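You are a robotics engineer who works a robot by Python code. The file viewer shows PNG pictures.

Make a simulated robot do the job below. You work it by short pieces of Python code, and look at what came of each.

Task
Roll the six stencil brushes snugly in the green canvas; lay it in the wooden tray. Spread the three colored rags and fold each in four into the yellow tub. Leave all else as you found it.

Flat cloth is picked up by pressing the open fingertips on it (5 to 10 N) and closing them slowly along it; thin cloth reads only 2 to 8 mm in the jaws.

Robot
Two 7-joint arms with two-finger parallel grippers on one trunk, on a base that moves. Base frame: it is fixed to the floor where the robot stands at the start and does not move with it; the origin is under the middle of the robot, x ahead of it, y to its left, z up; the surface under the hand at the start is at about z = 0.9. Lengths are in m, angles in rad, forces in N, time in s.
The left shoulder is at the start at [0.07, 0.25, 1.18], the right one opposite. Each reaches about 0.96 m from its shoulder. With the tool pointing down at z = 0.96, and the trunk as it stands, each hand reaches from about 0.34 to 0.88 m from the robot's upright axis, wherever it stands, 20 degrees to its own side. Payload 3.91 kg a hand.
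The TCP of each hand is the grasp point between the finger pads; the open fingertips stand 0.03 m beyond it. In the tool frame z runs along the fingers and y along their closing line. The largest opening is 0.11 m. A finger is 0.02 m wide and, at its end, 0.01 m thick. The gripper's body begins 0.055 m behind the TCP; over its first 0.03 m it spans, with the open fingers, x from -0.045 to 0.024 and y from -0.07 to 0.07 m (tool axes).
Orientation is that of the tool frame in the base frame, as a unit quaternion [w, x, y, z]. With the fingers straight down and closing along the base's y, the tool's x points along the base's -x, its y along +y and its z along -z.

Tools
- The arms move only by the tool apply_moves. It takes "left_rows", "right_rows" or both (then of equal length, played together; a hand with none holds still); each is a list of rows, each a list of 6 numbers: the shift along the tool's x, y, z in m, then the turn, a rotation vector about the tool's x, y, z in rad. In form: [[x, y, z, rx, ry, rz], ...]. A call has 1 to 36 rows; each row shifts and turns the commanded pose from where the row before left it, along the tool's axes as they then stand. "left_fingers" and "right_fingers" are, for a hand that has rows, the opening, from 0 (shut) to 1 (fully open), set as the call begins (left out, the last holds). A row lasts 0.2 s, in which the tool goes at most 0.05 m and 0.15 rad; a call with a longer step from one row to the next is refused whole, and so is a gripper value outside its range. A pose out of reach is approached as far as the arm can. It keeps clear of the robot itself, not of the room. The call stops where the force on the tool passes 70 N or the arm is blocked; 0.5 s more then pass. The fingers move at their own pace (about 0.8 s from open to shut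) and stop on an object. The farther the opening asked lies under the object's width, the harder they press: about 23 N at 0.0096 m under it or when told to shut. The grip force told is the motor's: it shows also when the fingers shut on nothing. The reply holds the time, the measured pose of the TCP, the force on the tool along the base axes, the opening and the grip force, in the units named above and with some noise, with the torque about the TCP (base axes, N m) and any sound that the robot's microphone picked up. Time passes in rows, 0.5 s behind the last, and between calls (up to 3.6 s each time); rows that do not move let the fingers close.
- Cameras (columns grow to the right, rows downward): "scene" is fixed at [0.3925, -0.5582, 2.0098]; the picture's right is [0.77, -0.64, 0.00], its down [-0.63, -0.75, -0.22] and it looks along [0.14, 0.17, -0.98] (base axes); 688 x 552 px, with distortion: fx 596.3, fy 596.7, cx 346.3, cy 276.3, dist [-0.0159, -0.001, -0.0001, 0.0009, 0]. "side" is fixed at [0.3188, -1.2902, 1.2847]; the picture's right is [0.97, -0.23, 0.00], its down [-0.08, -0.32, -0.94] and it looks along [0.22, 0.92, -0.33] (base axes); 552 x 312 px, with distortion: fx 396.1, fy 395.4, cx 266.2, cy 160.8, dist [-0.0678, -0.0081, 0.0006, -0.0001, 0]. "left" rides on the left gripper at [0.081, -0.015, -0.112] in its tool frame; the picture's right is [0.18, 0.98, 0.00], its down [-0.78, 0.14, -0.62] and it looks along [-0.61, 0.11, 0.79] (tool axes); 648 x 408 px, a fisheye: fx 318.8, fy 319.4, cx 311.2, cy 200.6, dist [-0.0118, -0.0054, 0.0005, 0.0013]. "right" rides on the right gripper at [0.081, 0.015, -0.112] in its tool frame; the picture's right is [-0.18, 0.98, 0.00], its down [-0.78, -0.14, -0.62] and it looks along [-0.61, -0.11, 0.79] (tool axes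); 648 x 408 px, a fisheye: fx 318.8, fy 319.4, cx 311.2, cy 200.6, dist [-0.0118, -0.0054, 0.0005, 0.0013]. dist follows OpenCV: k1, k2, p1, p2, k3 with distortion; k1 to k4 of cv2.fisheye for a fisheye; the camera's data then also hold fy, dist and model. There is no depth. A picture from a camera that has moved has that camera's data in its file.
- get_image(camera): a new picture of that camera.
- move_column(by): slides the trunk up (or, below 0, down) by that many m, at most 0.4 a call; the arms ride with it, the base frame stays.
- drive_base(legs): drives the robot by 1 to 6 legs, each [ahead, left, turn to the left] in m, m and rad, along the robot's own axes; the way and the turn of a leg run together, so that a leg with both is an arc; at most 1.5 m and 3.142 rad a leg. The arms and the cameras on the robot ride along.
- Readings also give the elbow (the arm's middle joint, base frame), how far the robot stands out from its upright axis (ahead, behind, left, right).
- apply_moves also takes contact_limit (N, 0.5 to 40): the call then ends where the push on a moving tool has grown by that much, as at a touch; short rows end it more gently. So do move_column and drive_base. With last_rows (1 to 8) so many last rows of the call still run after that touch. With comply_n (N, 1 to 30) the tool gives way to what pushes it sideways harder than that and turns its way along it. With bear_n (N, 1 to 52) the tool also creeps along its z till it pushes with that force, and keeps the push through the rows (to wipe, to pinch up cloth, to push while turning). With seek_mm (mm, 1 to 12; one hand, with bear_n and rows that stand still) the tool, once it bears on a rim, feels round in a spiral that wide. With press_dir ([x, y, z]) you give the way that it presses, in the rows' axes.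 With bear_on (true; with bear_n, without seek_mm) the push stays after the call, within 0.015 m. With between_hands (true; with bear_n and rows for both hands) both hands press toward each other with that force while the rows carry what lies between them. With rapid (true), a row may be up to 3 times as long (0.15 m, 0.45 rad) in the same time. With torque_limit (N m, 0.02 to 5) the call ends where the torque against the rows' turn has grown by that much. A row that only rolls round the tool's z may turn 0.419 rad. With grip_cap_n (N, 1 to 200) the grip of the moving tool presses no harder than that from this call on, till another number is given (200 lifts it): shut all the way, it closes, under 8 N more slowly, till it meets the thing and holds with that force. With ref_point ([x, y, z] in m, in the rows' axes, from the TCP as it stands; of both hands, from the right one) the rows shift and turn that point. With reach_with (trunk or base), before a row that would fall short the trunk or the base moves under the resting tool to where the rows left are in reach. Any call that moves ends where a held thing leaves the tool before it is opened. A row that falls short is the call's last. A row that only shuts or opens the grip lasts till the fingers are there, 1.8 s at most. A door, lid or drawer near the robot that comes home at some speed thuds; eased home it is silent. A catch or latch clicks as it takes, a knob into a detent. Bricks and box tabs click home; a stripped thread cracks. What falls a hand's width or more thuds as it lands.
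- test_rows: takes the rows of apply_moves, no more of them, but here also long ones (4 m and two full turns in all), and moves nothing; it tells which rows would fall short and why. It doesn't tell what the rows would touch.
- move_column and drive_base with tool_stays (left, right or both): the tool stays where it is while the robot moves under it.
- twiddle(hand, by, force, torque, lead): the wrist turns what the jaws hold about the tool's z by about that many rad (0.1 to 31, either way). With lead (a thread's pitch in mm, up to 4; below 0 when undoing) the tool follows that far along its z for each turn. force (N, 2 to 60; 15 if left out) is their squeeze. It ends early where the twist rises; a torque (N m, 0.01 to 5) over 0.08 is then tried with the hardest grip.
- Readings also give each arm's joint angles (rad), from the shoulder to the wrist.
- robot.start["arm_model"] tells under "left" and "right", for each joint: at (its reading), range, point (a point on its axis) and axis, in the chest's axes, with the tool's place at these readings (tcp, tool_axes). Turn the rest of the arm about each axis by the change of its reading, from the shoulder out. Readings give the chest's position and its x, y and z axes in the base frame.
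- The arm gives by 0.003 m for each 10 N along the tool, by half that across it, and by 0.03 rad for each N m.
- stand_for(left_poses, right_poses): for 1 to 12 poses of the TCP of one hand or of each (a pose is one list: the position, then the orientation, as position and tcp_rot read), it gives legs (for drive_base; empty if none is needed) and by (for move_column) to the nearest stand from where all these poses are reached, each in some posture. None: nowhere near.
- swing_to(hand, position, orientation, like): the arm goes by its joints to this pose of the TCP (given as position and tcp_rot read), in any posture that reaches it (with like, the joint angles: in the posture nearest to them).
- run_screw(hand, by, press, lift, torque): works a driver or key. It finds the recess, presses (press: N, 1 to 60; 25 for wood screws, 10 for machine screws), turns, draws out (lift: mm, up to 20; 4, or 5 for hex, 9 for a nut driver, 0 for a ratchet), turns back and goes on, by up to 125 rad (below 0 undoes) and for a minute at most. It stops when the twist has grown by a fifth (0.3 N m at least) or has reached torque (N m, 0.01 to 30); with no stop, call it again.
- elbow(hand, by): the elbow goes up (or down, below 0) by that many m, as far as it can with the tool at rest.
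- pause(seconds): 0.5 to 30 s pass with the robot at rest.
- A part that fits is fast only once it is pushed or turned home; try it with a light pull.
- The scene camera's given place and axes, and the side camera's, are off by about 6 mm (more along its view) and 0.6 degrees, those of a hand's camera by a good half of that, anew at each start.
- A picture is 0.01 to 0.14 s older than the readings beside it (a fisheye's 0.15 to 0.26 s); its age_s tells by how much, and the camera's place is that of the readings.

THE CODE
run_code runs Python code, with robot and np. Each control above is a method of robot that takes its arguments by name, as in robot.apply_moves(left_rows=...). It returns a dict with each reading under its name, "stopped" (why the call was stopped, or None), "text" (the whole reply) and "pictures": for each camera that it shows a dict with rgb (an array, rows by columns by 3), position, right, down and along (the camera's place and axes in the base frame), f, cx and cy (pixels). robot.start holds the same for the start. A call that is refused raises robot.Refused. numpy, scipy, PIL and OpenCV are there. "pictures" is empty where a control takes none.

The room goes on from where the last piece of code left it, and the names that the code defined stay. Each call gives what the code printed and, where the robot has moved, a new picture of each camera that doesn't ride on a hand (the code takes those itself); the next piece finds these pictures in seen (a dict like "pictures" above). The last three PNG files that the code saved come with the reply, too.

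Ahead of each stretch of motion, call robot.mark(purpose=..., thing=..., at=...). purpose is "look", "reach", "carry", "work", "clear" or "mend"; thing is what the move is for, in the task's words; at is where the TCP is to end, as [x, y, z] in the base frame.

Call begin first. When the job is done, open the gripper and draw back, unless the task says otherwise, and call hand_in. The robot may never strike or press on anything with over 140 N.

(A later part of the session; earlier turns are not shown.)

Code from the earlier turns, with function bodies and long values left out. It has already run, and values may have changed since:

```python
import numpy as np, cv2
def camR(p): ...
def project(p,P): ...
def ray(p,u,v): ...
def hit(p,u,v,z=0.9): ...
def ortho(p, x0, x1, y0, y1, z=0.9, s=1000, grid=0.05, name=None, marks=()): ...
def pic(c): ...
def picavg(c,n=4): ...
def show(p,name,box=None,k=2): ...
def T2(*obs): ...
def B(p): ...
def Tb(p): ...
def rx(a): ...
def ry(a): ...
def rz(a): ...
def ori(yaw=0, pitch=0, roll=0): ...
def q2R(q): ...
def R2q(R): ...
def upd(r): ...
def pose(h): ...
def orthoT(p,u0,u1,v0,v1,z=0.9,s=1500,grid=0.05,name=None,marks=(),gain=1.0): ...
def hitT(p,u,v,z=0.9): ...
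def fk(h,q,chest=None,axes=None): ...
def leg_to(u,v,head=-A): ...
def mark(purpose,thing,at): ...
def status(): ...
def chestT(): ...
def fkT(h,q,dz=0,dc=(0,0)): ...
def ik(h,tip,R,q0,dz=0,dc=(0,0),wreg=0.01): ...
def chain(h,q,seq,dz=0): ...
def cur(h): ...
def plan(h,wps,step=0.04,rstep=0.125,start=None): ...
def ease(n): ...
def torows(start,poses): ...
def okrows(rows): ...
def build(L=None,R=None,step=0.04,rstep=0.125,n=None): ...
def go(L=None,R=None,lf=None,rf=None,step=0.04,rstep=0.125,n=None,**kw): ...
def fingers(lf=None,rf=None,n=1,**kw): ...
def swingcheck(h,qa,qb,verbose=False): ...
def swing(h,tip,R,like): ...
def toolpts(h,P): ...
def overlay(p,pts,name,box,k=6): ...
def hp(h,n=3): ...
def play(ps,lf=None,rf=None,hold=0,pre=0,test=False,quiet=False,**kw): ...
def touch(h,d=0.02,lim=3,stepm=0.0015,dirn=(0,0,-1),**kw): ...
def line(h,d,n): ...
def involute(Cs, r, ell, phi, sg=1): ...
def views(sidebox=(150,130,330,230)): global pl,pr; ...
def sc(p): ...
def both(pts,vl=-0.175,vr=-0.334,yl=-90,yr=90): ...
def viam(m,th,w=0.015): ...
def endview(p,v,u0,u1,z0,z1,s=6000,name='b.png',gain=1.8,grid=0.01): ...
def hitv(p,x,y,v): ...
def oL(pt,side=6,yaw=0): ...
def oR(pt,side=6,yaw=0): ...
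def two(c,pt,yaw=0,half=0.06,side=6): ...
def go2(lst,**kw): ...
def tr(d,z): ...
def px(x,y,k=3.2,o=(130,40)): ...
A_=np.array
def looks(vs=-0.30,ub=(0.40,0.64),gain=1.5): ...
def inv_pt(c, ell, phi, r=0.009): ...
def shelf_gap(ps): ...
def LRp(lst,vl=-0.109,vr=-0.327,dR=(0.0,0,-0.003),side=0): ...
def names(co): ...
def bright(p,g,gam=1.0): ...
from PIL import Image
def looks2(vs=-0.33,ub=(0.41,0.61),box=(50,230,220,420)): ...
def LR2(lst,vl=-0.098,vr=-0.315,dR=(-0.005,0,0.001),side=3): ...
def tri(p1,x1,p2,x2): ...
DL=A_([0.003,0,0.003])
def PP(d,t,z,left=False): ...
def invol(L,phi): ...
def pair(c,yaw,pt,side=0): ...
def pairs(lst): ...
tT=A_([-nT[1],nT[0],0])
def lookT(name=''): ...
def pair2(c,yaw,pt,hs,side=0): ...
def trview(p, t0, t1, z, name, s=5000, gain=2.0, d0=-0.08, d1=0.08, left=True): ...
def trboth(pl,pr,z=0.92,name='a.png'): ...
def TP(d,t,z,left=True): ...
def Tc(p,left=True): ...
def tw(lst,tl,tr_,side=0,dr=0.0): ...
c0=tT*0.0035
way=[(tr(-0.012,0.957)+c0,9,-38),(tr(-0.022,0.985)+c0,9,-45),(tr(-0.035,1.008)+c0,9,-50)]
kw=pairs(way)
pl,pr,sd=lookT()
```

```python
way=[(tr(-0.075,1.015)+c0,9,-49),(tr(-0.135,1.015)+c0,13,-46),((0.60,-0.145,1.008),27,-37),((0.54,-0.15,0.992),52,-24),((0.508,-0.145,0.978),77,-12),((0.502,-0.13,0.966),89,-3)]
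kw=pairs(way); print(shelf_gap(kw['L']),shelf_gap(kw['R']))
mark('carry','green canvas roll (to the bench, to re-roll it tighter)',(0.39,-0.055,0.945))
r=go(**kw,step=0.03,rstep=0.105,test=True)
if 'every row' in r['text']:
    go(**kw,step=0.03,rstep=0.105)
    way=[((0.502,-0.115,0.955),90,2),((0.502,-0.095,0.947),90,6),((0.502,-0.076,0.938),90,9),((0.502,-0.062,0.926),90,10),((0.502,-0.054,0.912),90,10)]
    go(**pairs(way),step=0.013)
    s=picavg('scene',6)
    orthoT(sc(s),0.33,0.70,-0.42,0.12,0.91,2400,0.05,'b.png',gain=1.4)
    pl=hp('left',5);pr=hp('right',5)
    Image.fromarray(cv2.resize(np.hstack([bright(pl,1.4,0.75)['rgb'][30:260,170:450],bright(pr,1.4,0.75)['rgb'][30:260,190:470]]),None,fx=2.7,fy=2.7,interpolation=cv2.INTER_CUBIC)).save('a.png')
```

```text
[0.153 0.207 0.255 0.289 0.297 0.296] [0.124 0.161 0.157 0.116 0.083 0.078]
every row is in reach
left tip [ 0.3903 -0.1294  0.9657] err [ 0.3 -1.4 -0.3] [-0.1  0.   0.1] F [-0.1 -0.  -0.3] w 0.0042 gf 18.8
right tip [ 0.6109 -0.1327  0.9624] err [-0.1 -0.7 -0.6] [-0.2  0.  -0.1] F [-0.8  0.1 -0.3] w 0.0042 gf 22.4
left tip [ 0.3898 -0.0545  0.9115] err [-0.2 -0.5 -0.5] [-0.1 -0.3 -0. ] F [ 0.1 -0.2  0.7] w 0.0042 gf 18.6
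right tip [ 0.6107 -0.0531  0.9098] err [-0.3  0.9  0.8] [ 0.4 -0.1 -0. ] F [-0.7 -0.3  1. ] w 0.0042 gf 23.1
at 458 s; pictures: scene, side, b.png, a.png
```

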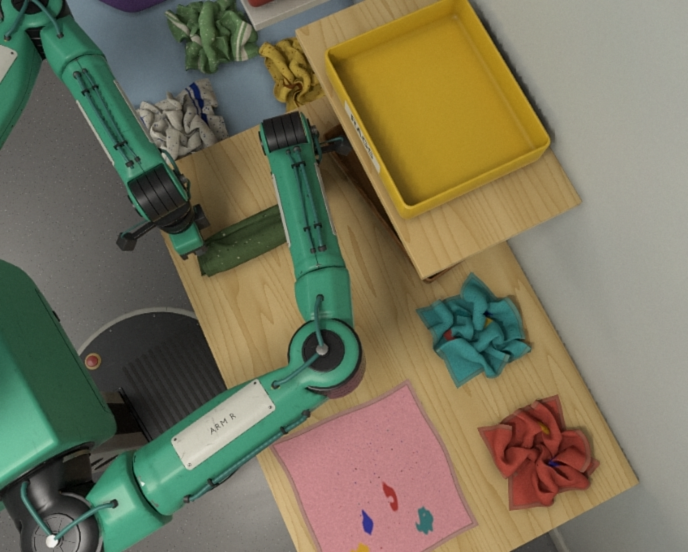

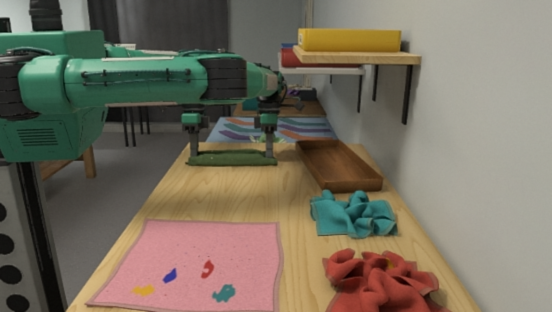

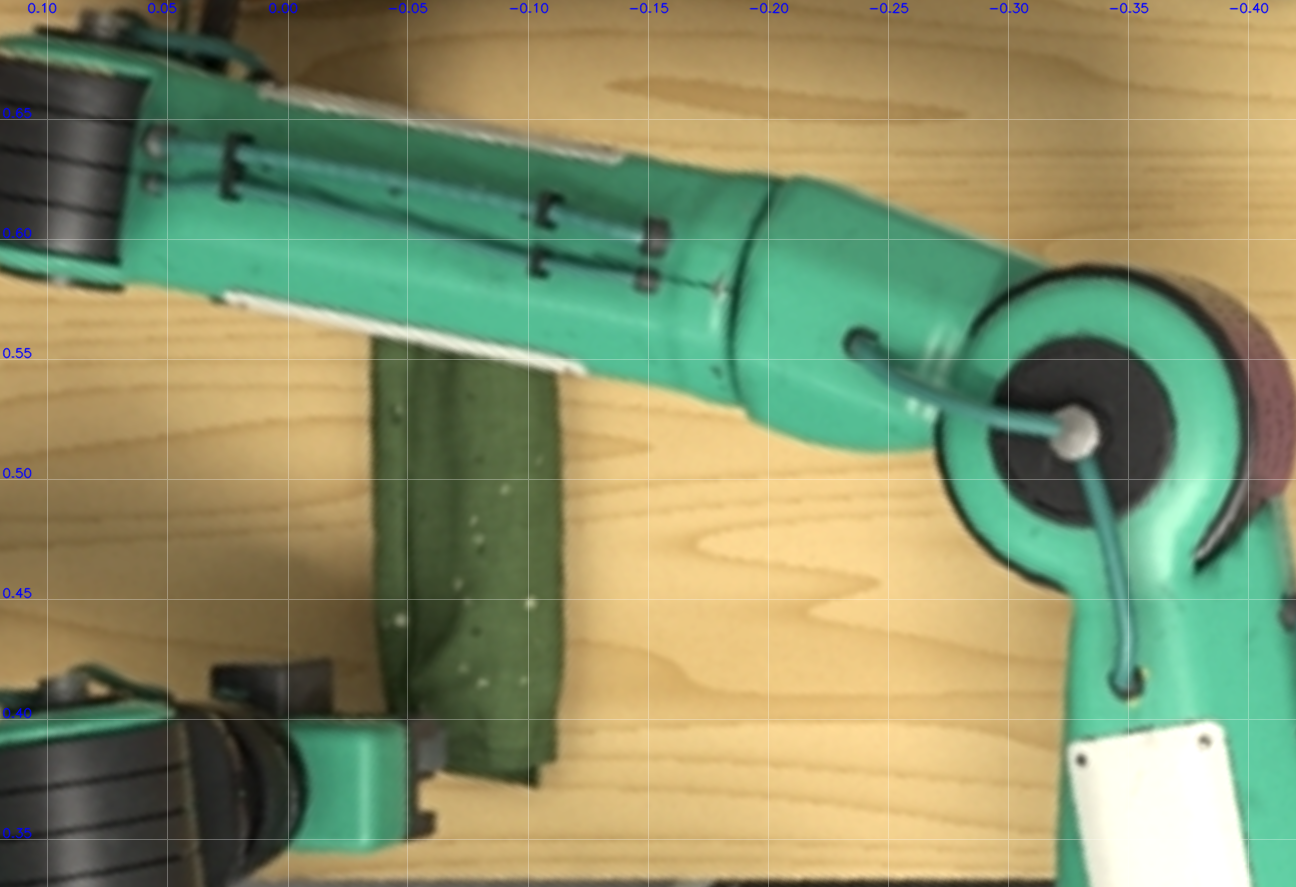

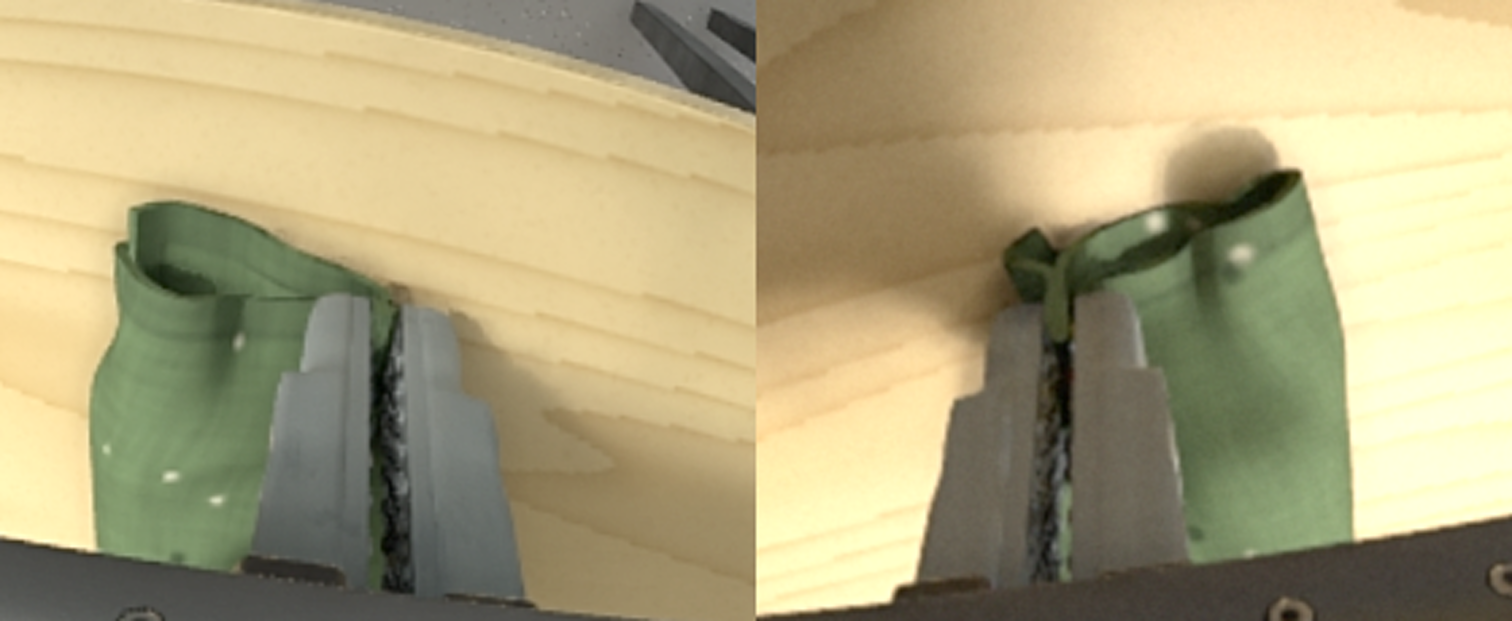

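```python
mark('clear','green canvas roll',(0.39,-0.054,0.965))
play({'left':line('left',(0,-0.004,0.014),3),'right':line('right',(0,-0.004,0.014),3)},lf=0.024,rf=0.024,pre=1)
mark('reach','green canvas (tail edge)',(0.50,-0.03,0.985))
go(L=[((0.392,-0.052,0.95),oL(10,0,90)),((0.43,-0.04,0.96),oL(10,0,90)),((0.50,-0.028,0.955),oL(10,0,90))],
   R=[((0.608,-0.065,0.965),oR(8,0,90)),((0.58,-0.18,0.985),oR(-3,0,90)),((0.50,-0.38,0.98),oR(-20,0,90))],step=0.035)
def top(name='b.png',box=(0.33,0.68,-0.42,0.05),z=0.91,s_=3000,g=1.5,grid=0.02):
    s=picavg('scene',8); orthoT(sc(s),*box,z,s_,grid,name,gain=g); return s
s=top()
pl=hp('left',5); orthoT(pl,0.36,0.56,-0.16,0.04,0.91,4000,0.02,'a.png',gain=1.5)
```

```text
left tip [ 0.3902 -0.0583  0.9256] err [0.5 0.2 0.1] [-0.   0.   0.1] F [-0.7 -0.2  0.2] w 0.0242 gf 0.0
right tip [ 0.6113 -0.0575  0.9235] err [ 0.6 -0.4 -0.3] [-0.1 -0.  -0. ] F [-0.2  0.1  0.2] w 0.0242 gf 0.1
left tip [ 0.4991 -0.0279  0.9553] err [-0.9  0.1  0.3] [0.  0.4 0. ] F [-0.6 -0.1  0.3] w 0.0242 gf 0.1
right tip [ 0.5005 -0.38    0.981 ] err [0.5 0.  1. ] [-0.2 -0.1 -0.1] F [ 0.1 -0.1  0.3] w 0.0242 gf 0.1
at 463 s; pictures: scene, side, b.png, a.png
```

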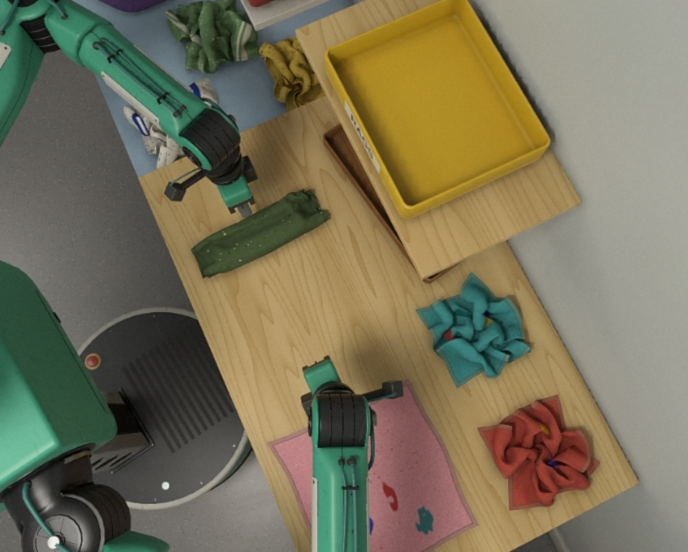

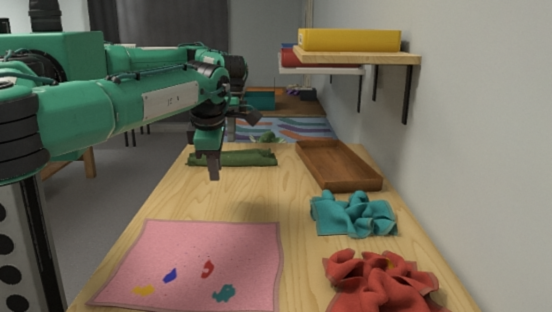

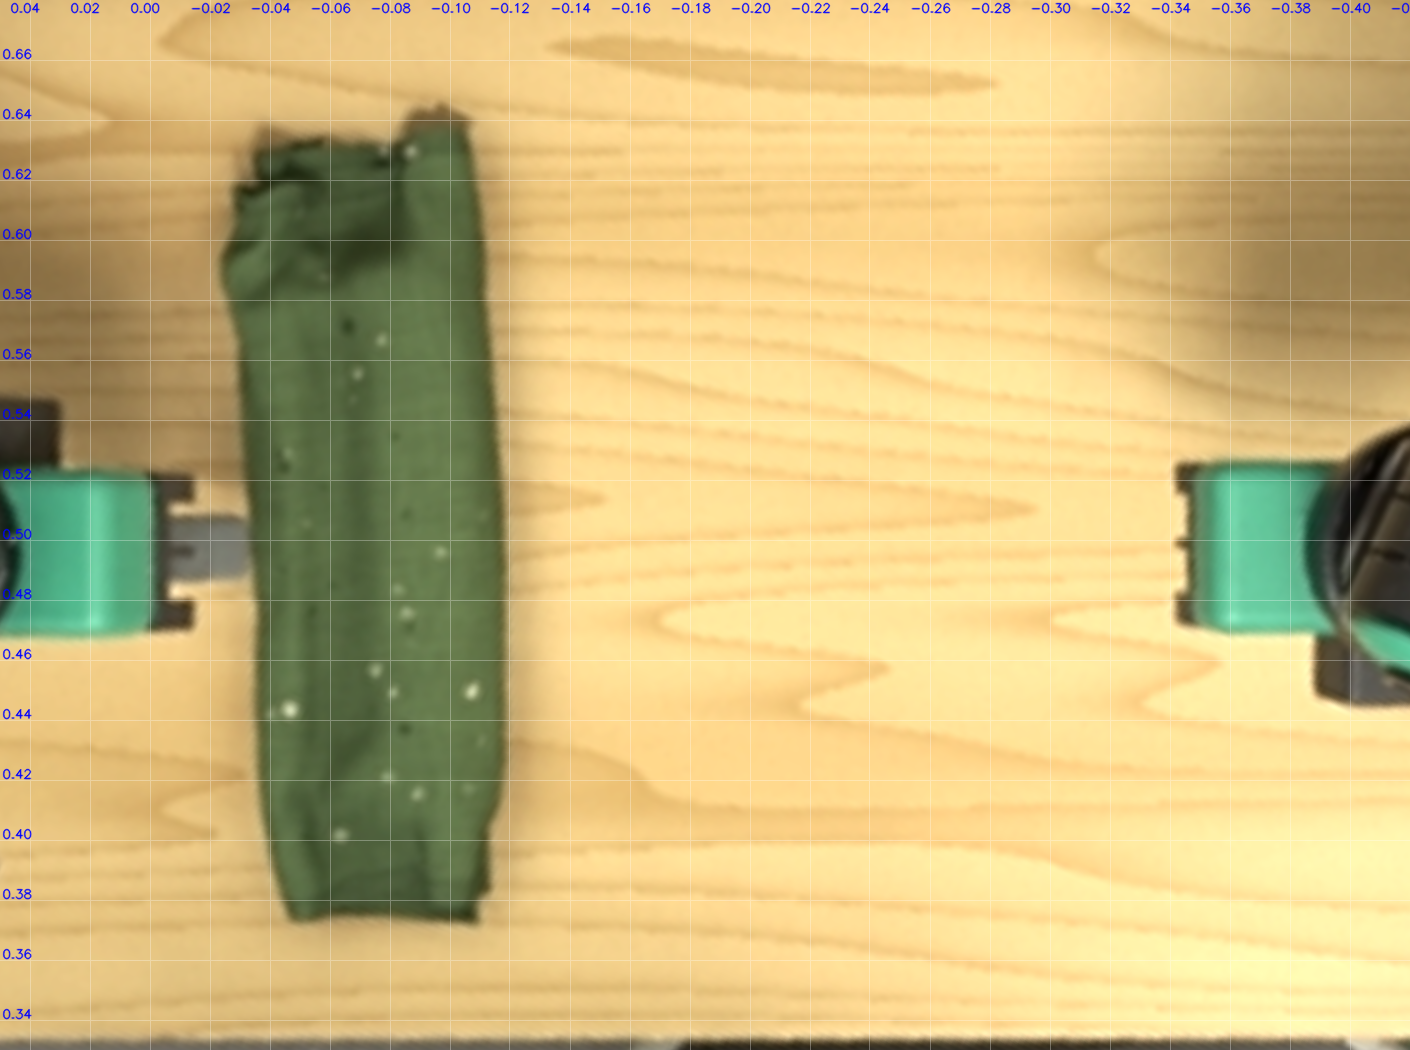

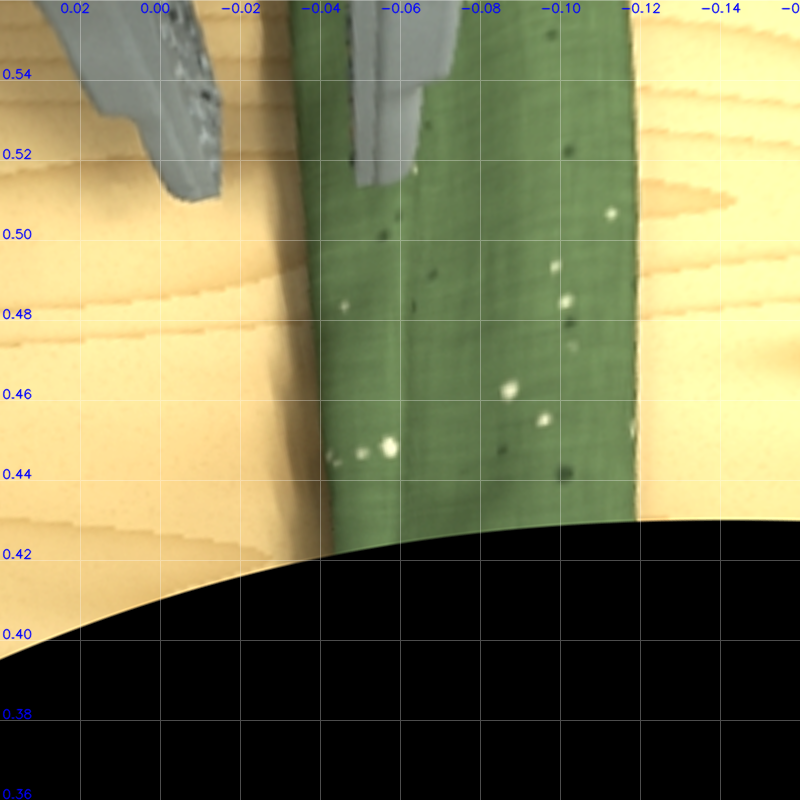

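```python
mark('work','green canvas roll (roll it back to bare the tail)',(0.495,-0.165,0.953))
# left hand gives room while the right comes over
go(L=[((0.50,0.01,0.945),oL(25,0,90))],R=[((0.495,-0.16,0.965),oR(-18,0,90)),((0.495,-0.095,0.952),oR(-15,0,90)),((0.495,-0.088,0.940),oR(-15,0,90))],rf=0.002,step=0.035)
play({'right':[cur('right')]*3},bear_n=2)
sd=picavg('side',6); show(bright(sd,1.5,0.8),'c.png',(170,110,300,185),9)
pl=hp('left',5); show(bright(pl,1.4,0.8),'a.png',None,2)
```

```text
left tip [0.5008 0.0095 0.9448] err [ 0.8 -0.5 -0.2] [-0.  -0.2 -0.1] F [-0.3 -0.2  0.2] w 0.0242 gf 0.1
right tip [ 0.4931 -0.0887  0.9407] err [-1.9 -0.7  0.7] [0.1 0.4 0.1] F [-0.1  0.1  0.6] w 0.0 gf 16.8
right tip [ 0.493  -0.0882  0.9391] err [-0.   0.5 -1.6] [0. 0. 0.] F [-0.1 -0.1  0.4] w 0.0 gf 17.4
at 467 s; pictures: scene, side, c.png, a.png
```

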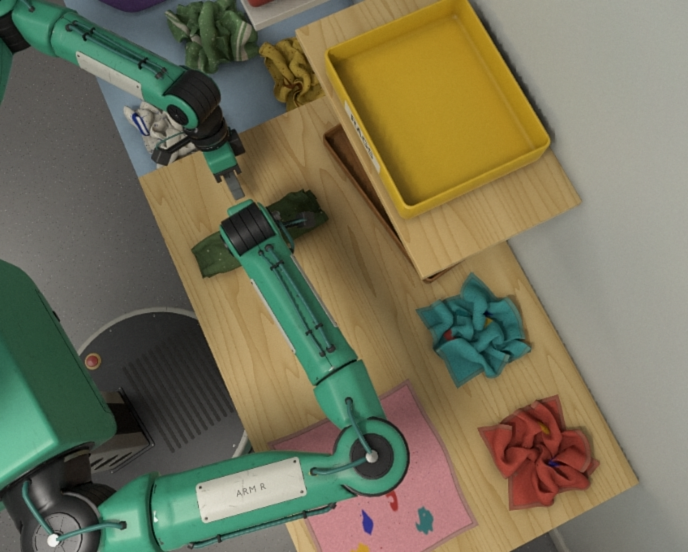

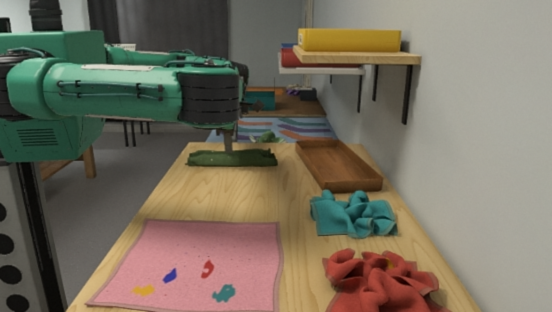

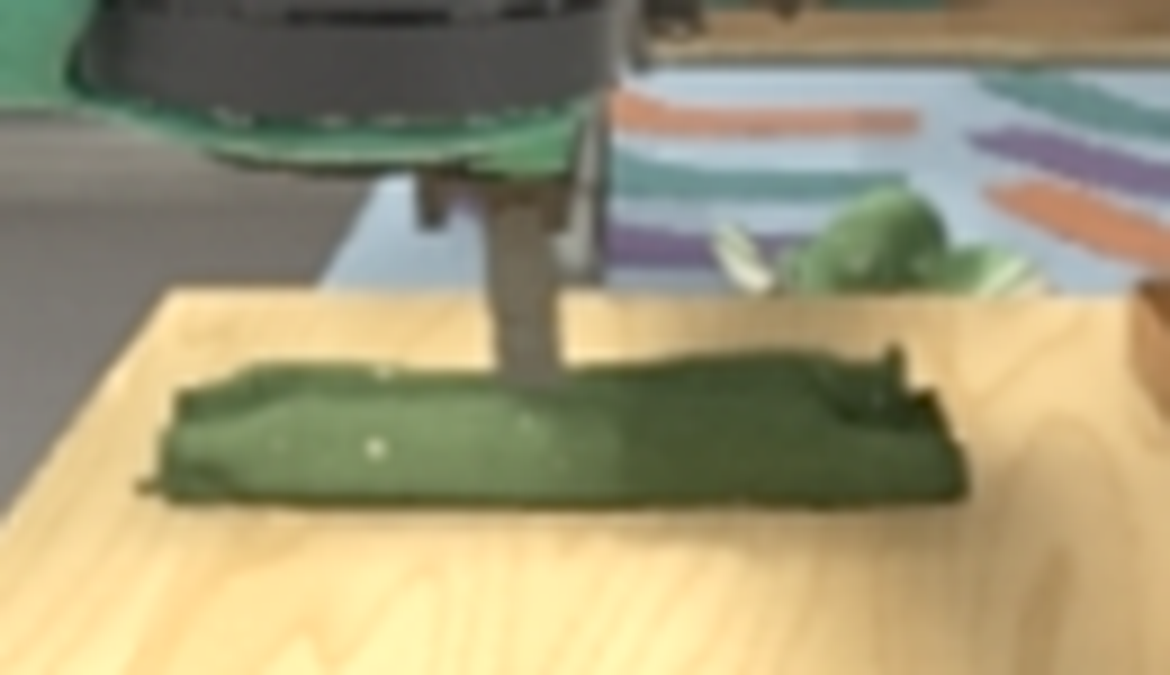

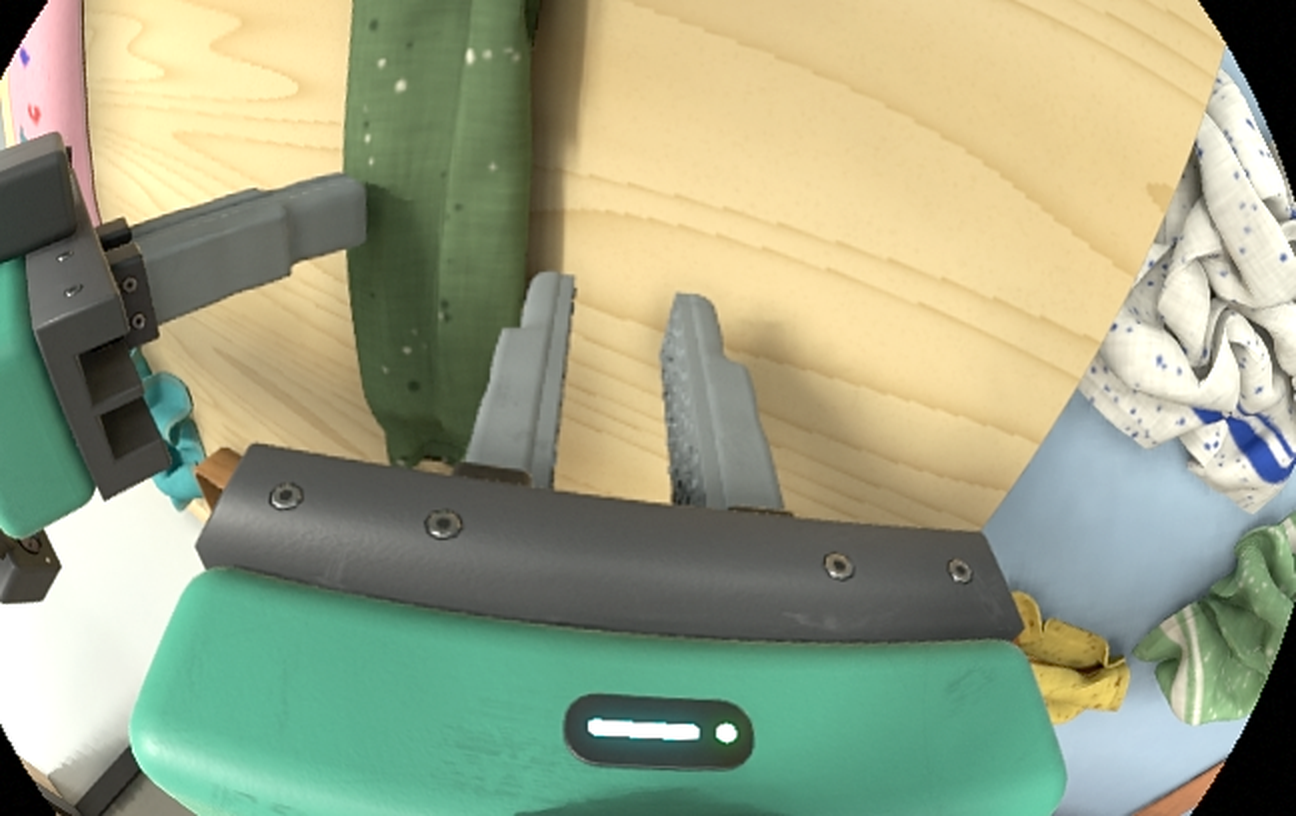

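```python
p,R=cur('right')
pts=[p+A_([0,0.0,-0.003]),p+A_([0,0,-0.006]),p+A_([0,-0.001,-0.008])]
for i in range(1,15): pts.append(p+A_([0,-0.001-0.0053*i,-0.008-0.008*min(i/8,1)]))
play({'right':[(q,R) for q in pts]},bear_n=2.5)
sd=picavg('side',6); show(bright(sd,1.5,0.8),'c.png',(170,110,300,185),9)
pl=hp('left',5); show(bright(pl,1.4,0.8),'a.png',(80,0,420,260),4)
orthoT(pl,0.42,0.62,-0.2,0.02,0.905,4500,0.02,'b.png',gain=1.5)
```

```text
right tip [ 0.4934 -0.163   0.9192] err [ 0.3  0.4 -4. ] [0.2 0.  0.1] F [0.  0.2 0.3] w 0.0 gf 17.3
at 471 s; pictures: scene, side, c.png, a.png, b.png
```

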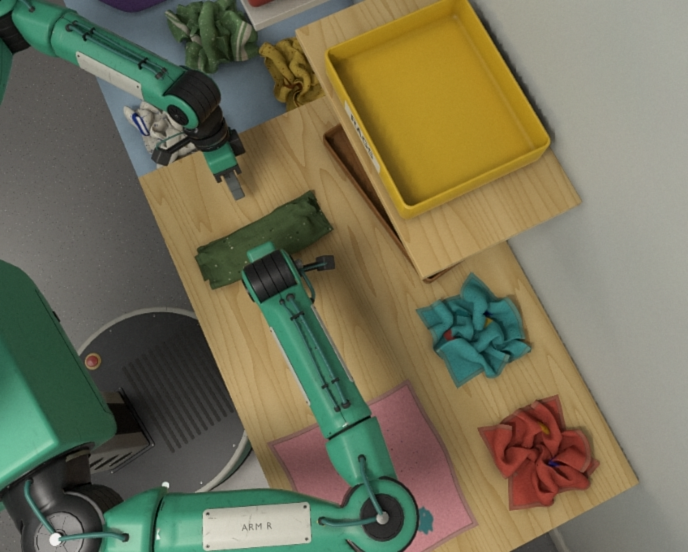

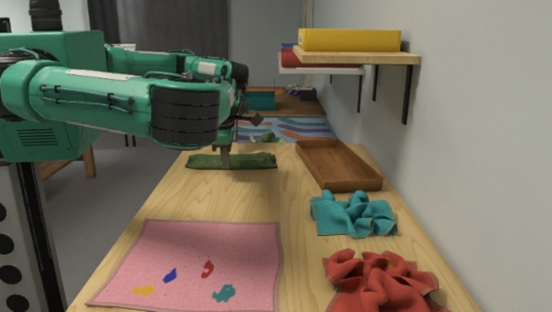

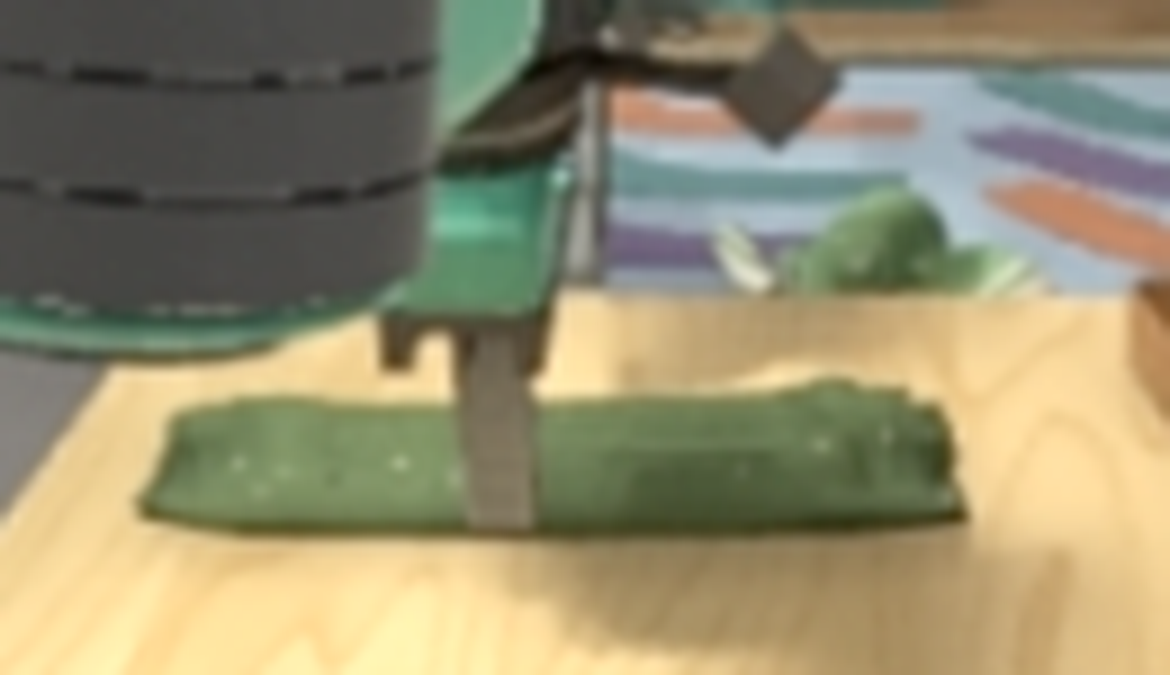

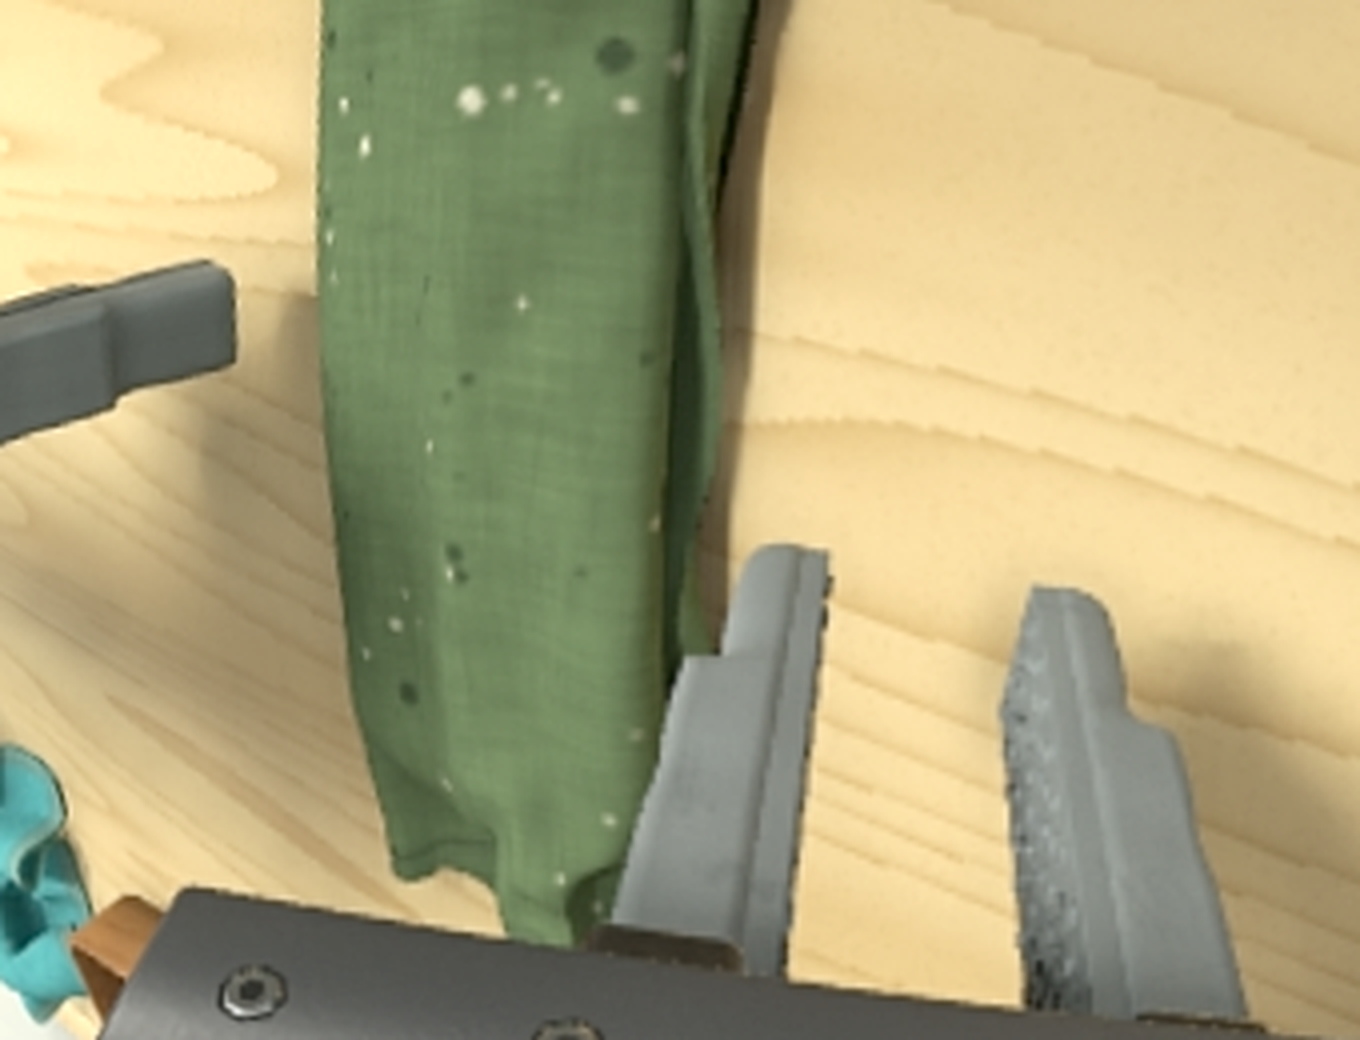

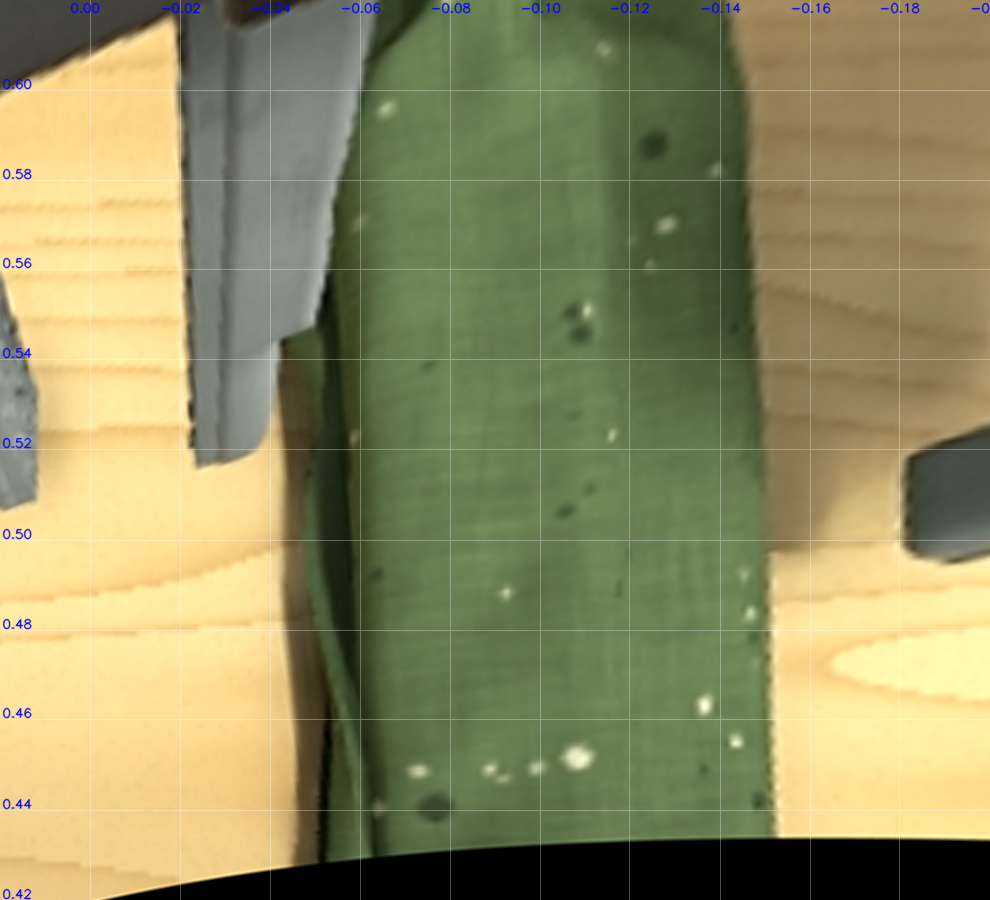

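```python
mark('work','green canvas roll (roll it back to bare the tail)',(0.495,-0.135,0.953))
go(R=[((0.495,-0.15,0.945),oR(-14,0,90)),((0.495,-0.10,0.95),oR(-12,0,90)),((0.495,-0.074,0.938),oR(-10,0,90)),((0.495,-0.072,0.926),oR(-10,0,90))],step=0.022)
p,R=cur('right')
pts=[p+A_([0,0.0,-0.002]),p+A_([0,0,-0.004]),p+A_([0,0,-0.005]),p+A_([0,-0.001,-0.005])]
for i in range(1,13): pts.append(p+A_([0,-0.001-0.005*i,-0.005]))
play({'right':[(q,R) for q in pts]},bear_n=2.5)
pl=hp('left',5); show(bright(pl,1.4,0.8),'a.png',(80,0,420,260),4)
orthoT(pl,0.42,0.62,-0.2,0.02,0.905,4500,0.02,'b.png',gain=1.5)
```

```text
right tip [ 0.4949 -0.0711  0.9257] err [-0.1  0.9 -0.3] [-0.4  0.1  0.1] F [ 0.2 -0.1  0.6] w 0.0 gf 17.1
right tip [ 0.4953 -0.1309  0.9181] err [ 0.4  1.2 -2.7] [ 0.4 -0.2  0.1] F [0.3 2.1 5. ] w 0.0 gf 17.5
at 477 s; pictures: scene, side, a.png, b.png
```

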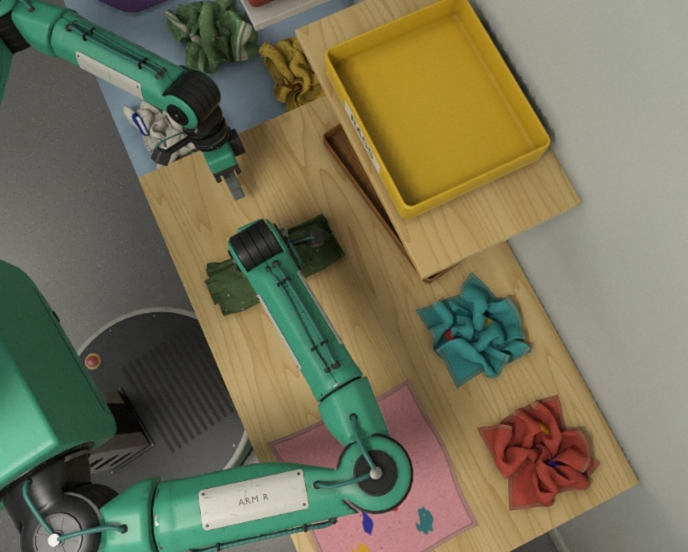

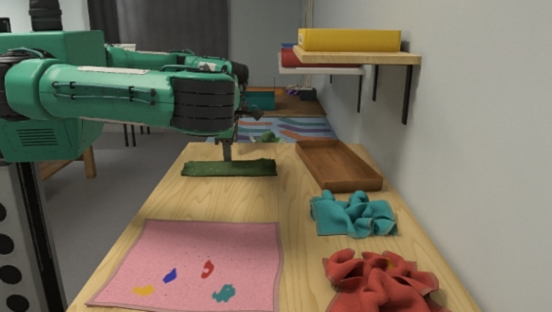

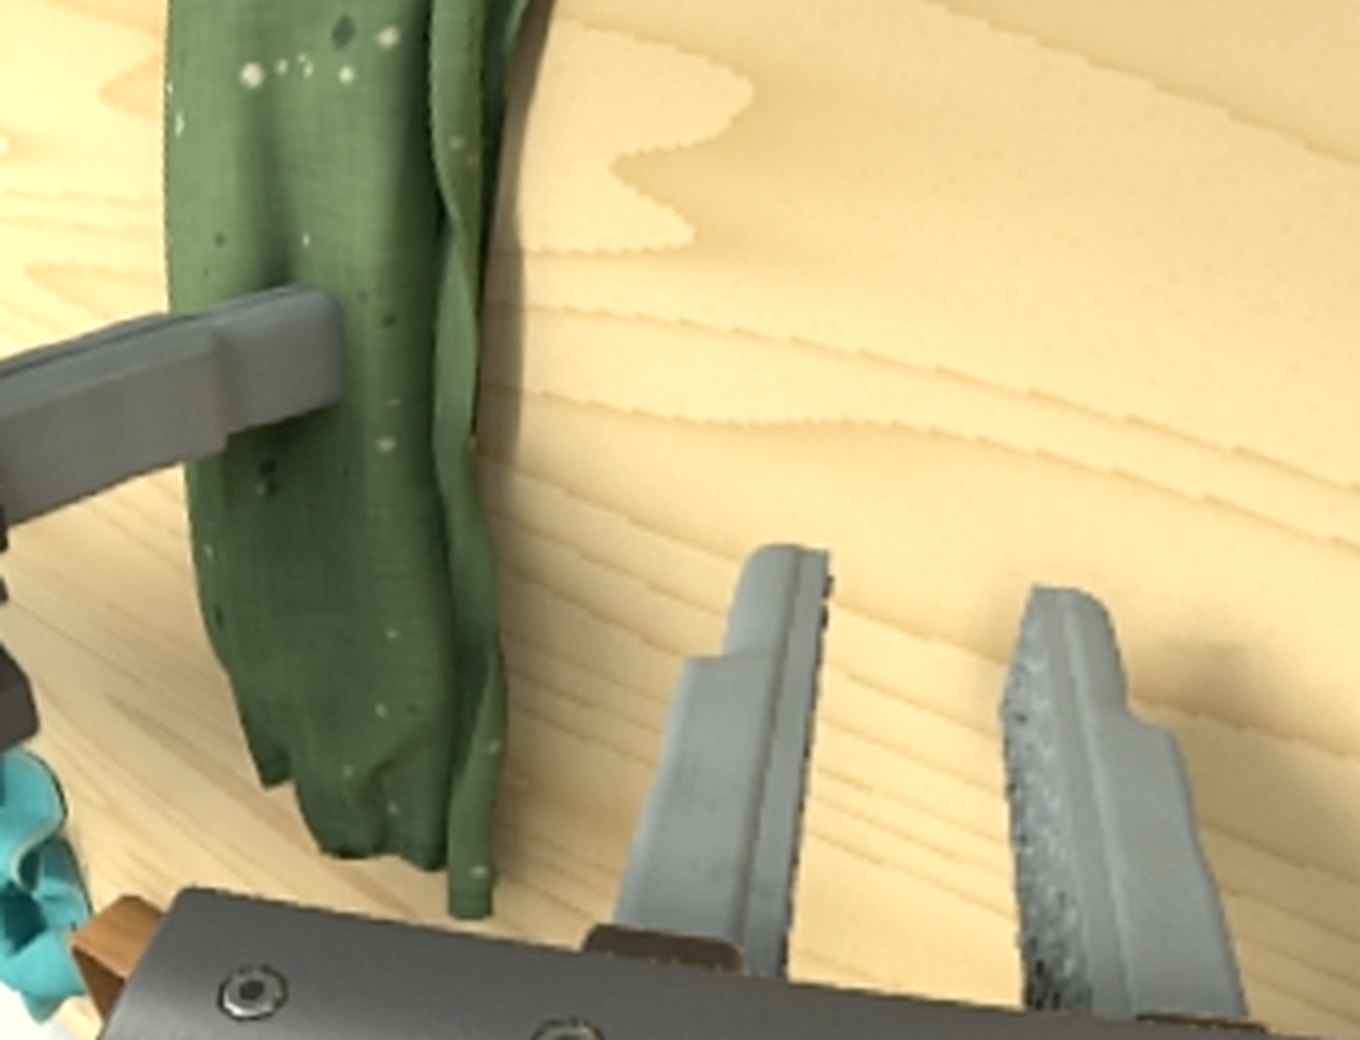

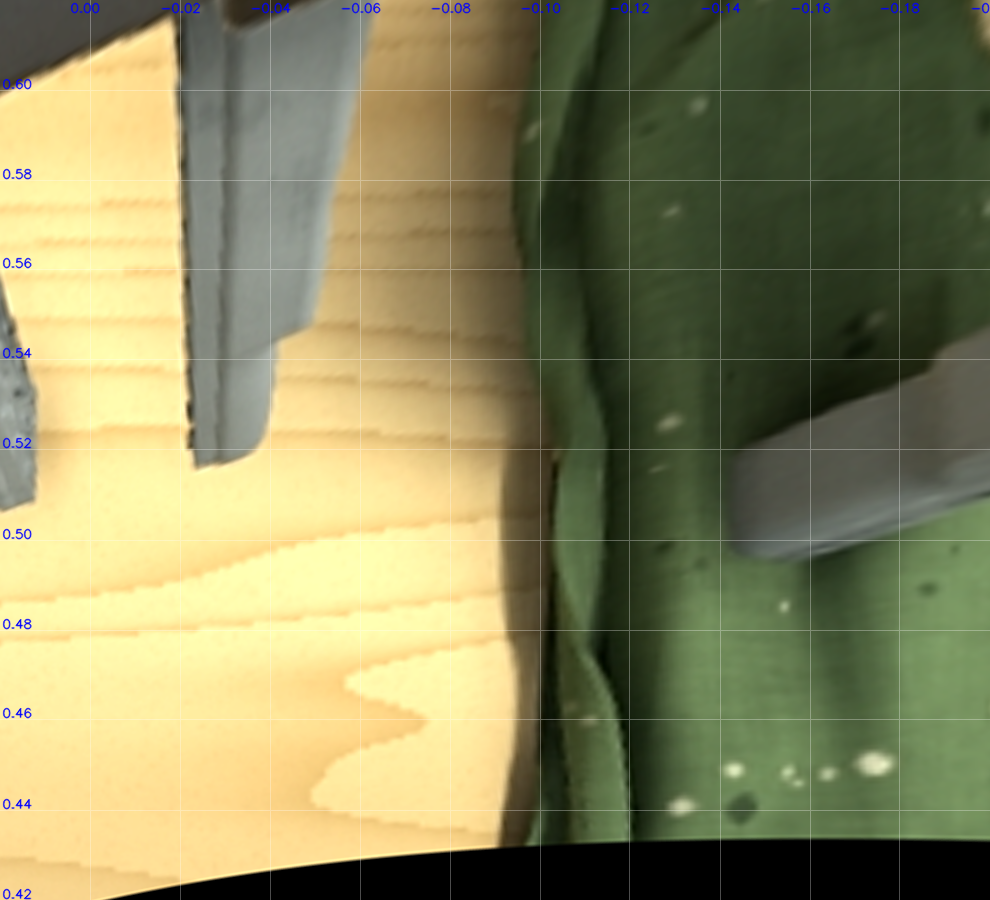

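```python
pl=hp('left',8); pr=hp('right',8)
print(Tb(pl['position']),Tb(pr['position']))
def o2(p,z,box=(0.44,0.60,-0.16,-0.07),s=6000,g=1.6,left=True):
    q=dict(p); 
    if not left: q['position']=p['position']+B(DL)
    orthoT(bright(q,g,0.8),*box,z,s,0.01,'t.png'); return np.array(Image.open('t.png'))
ims=[o2(pl,0.918),o2(pr,0.918,left=False,g=2.0)]
Image.fromarray(np.hstack(ims)).save('a.png')
show(bright(pr,1.8,0.8),'b.png',(120,0,460,260),4)
```

```text
[0.41880383 0.05645844 1.08      ] [ 0.57602522 -0.16885317  1.0554    ]
at 477 s; pictures: t.png, a.png, b.png
```

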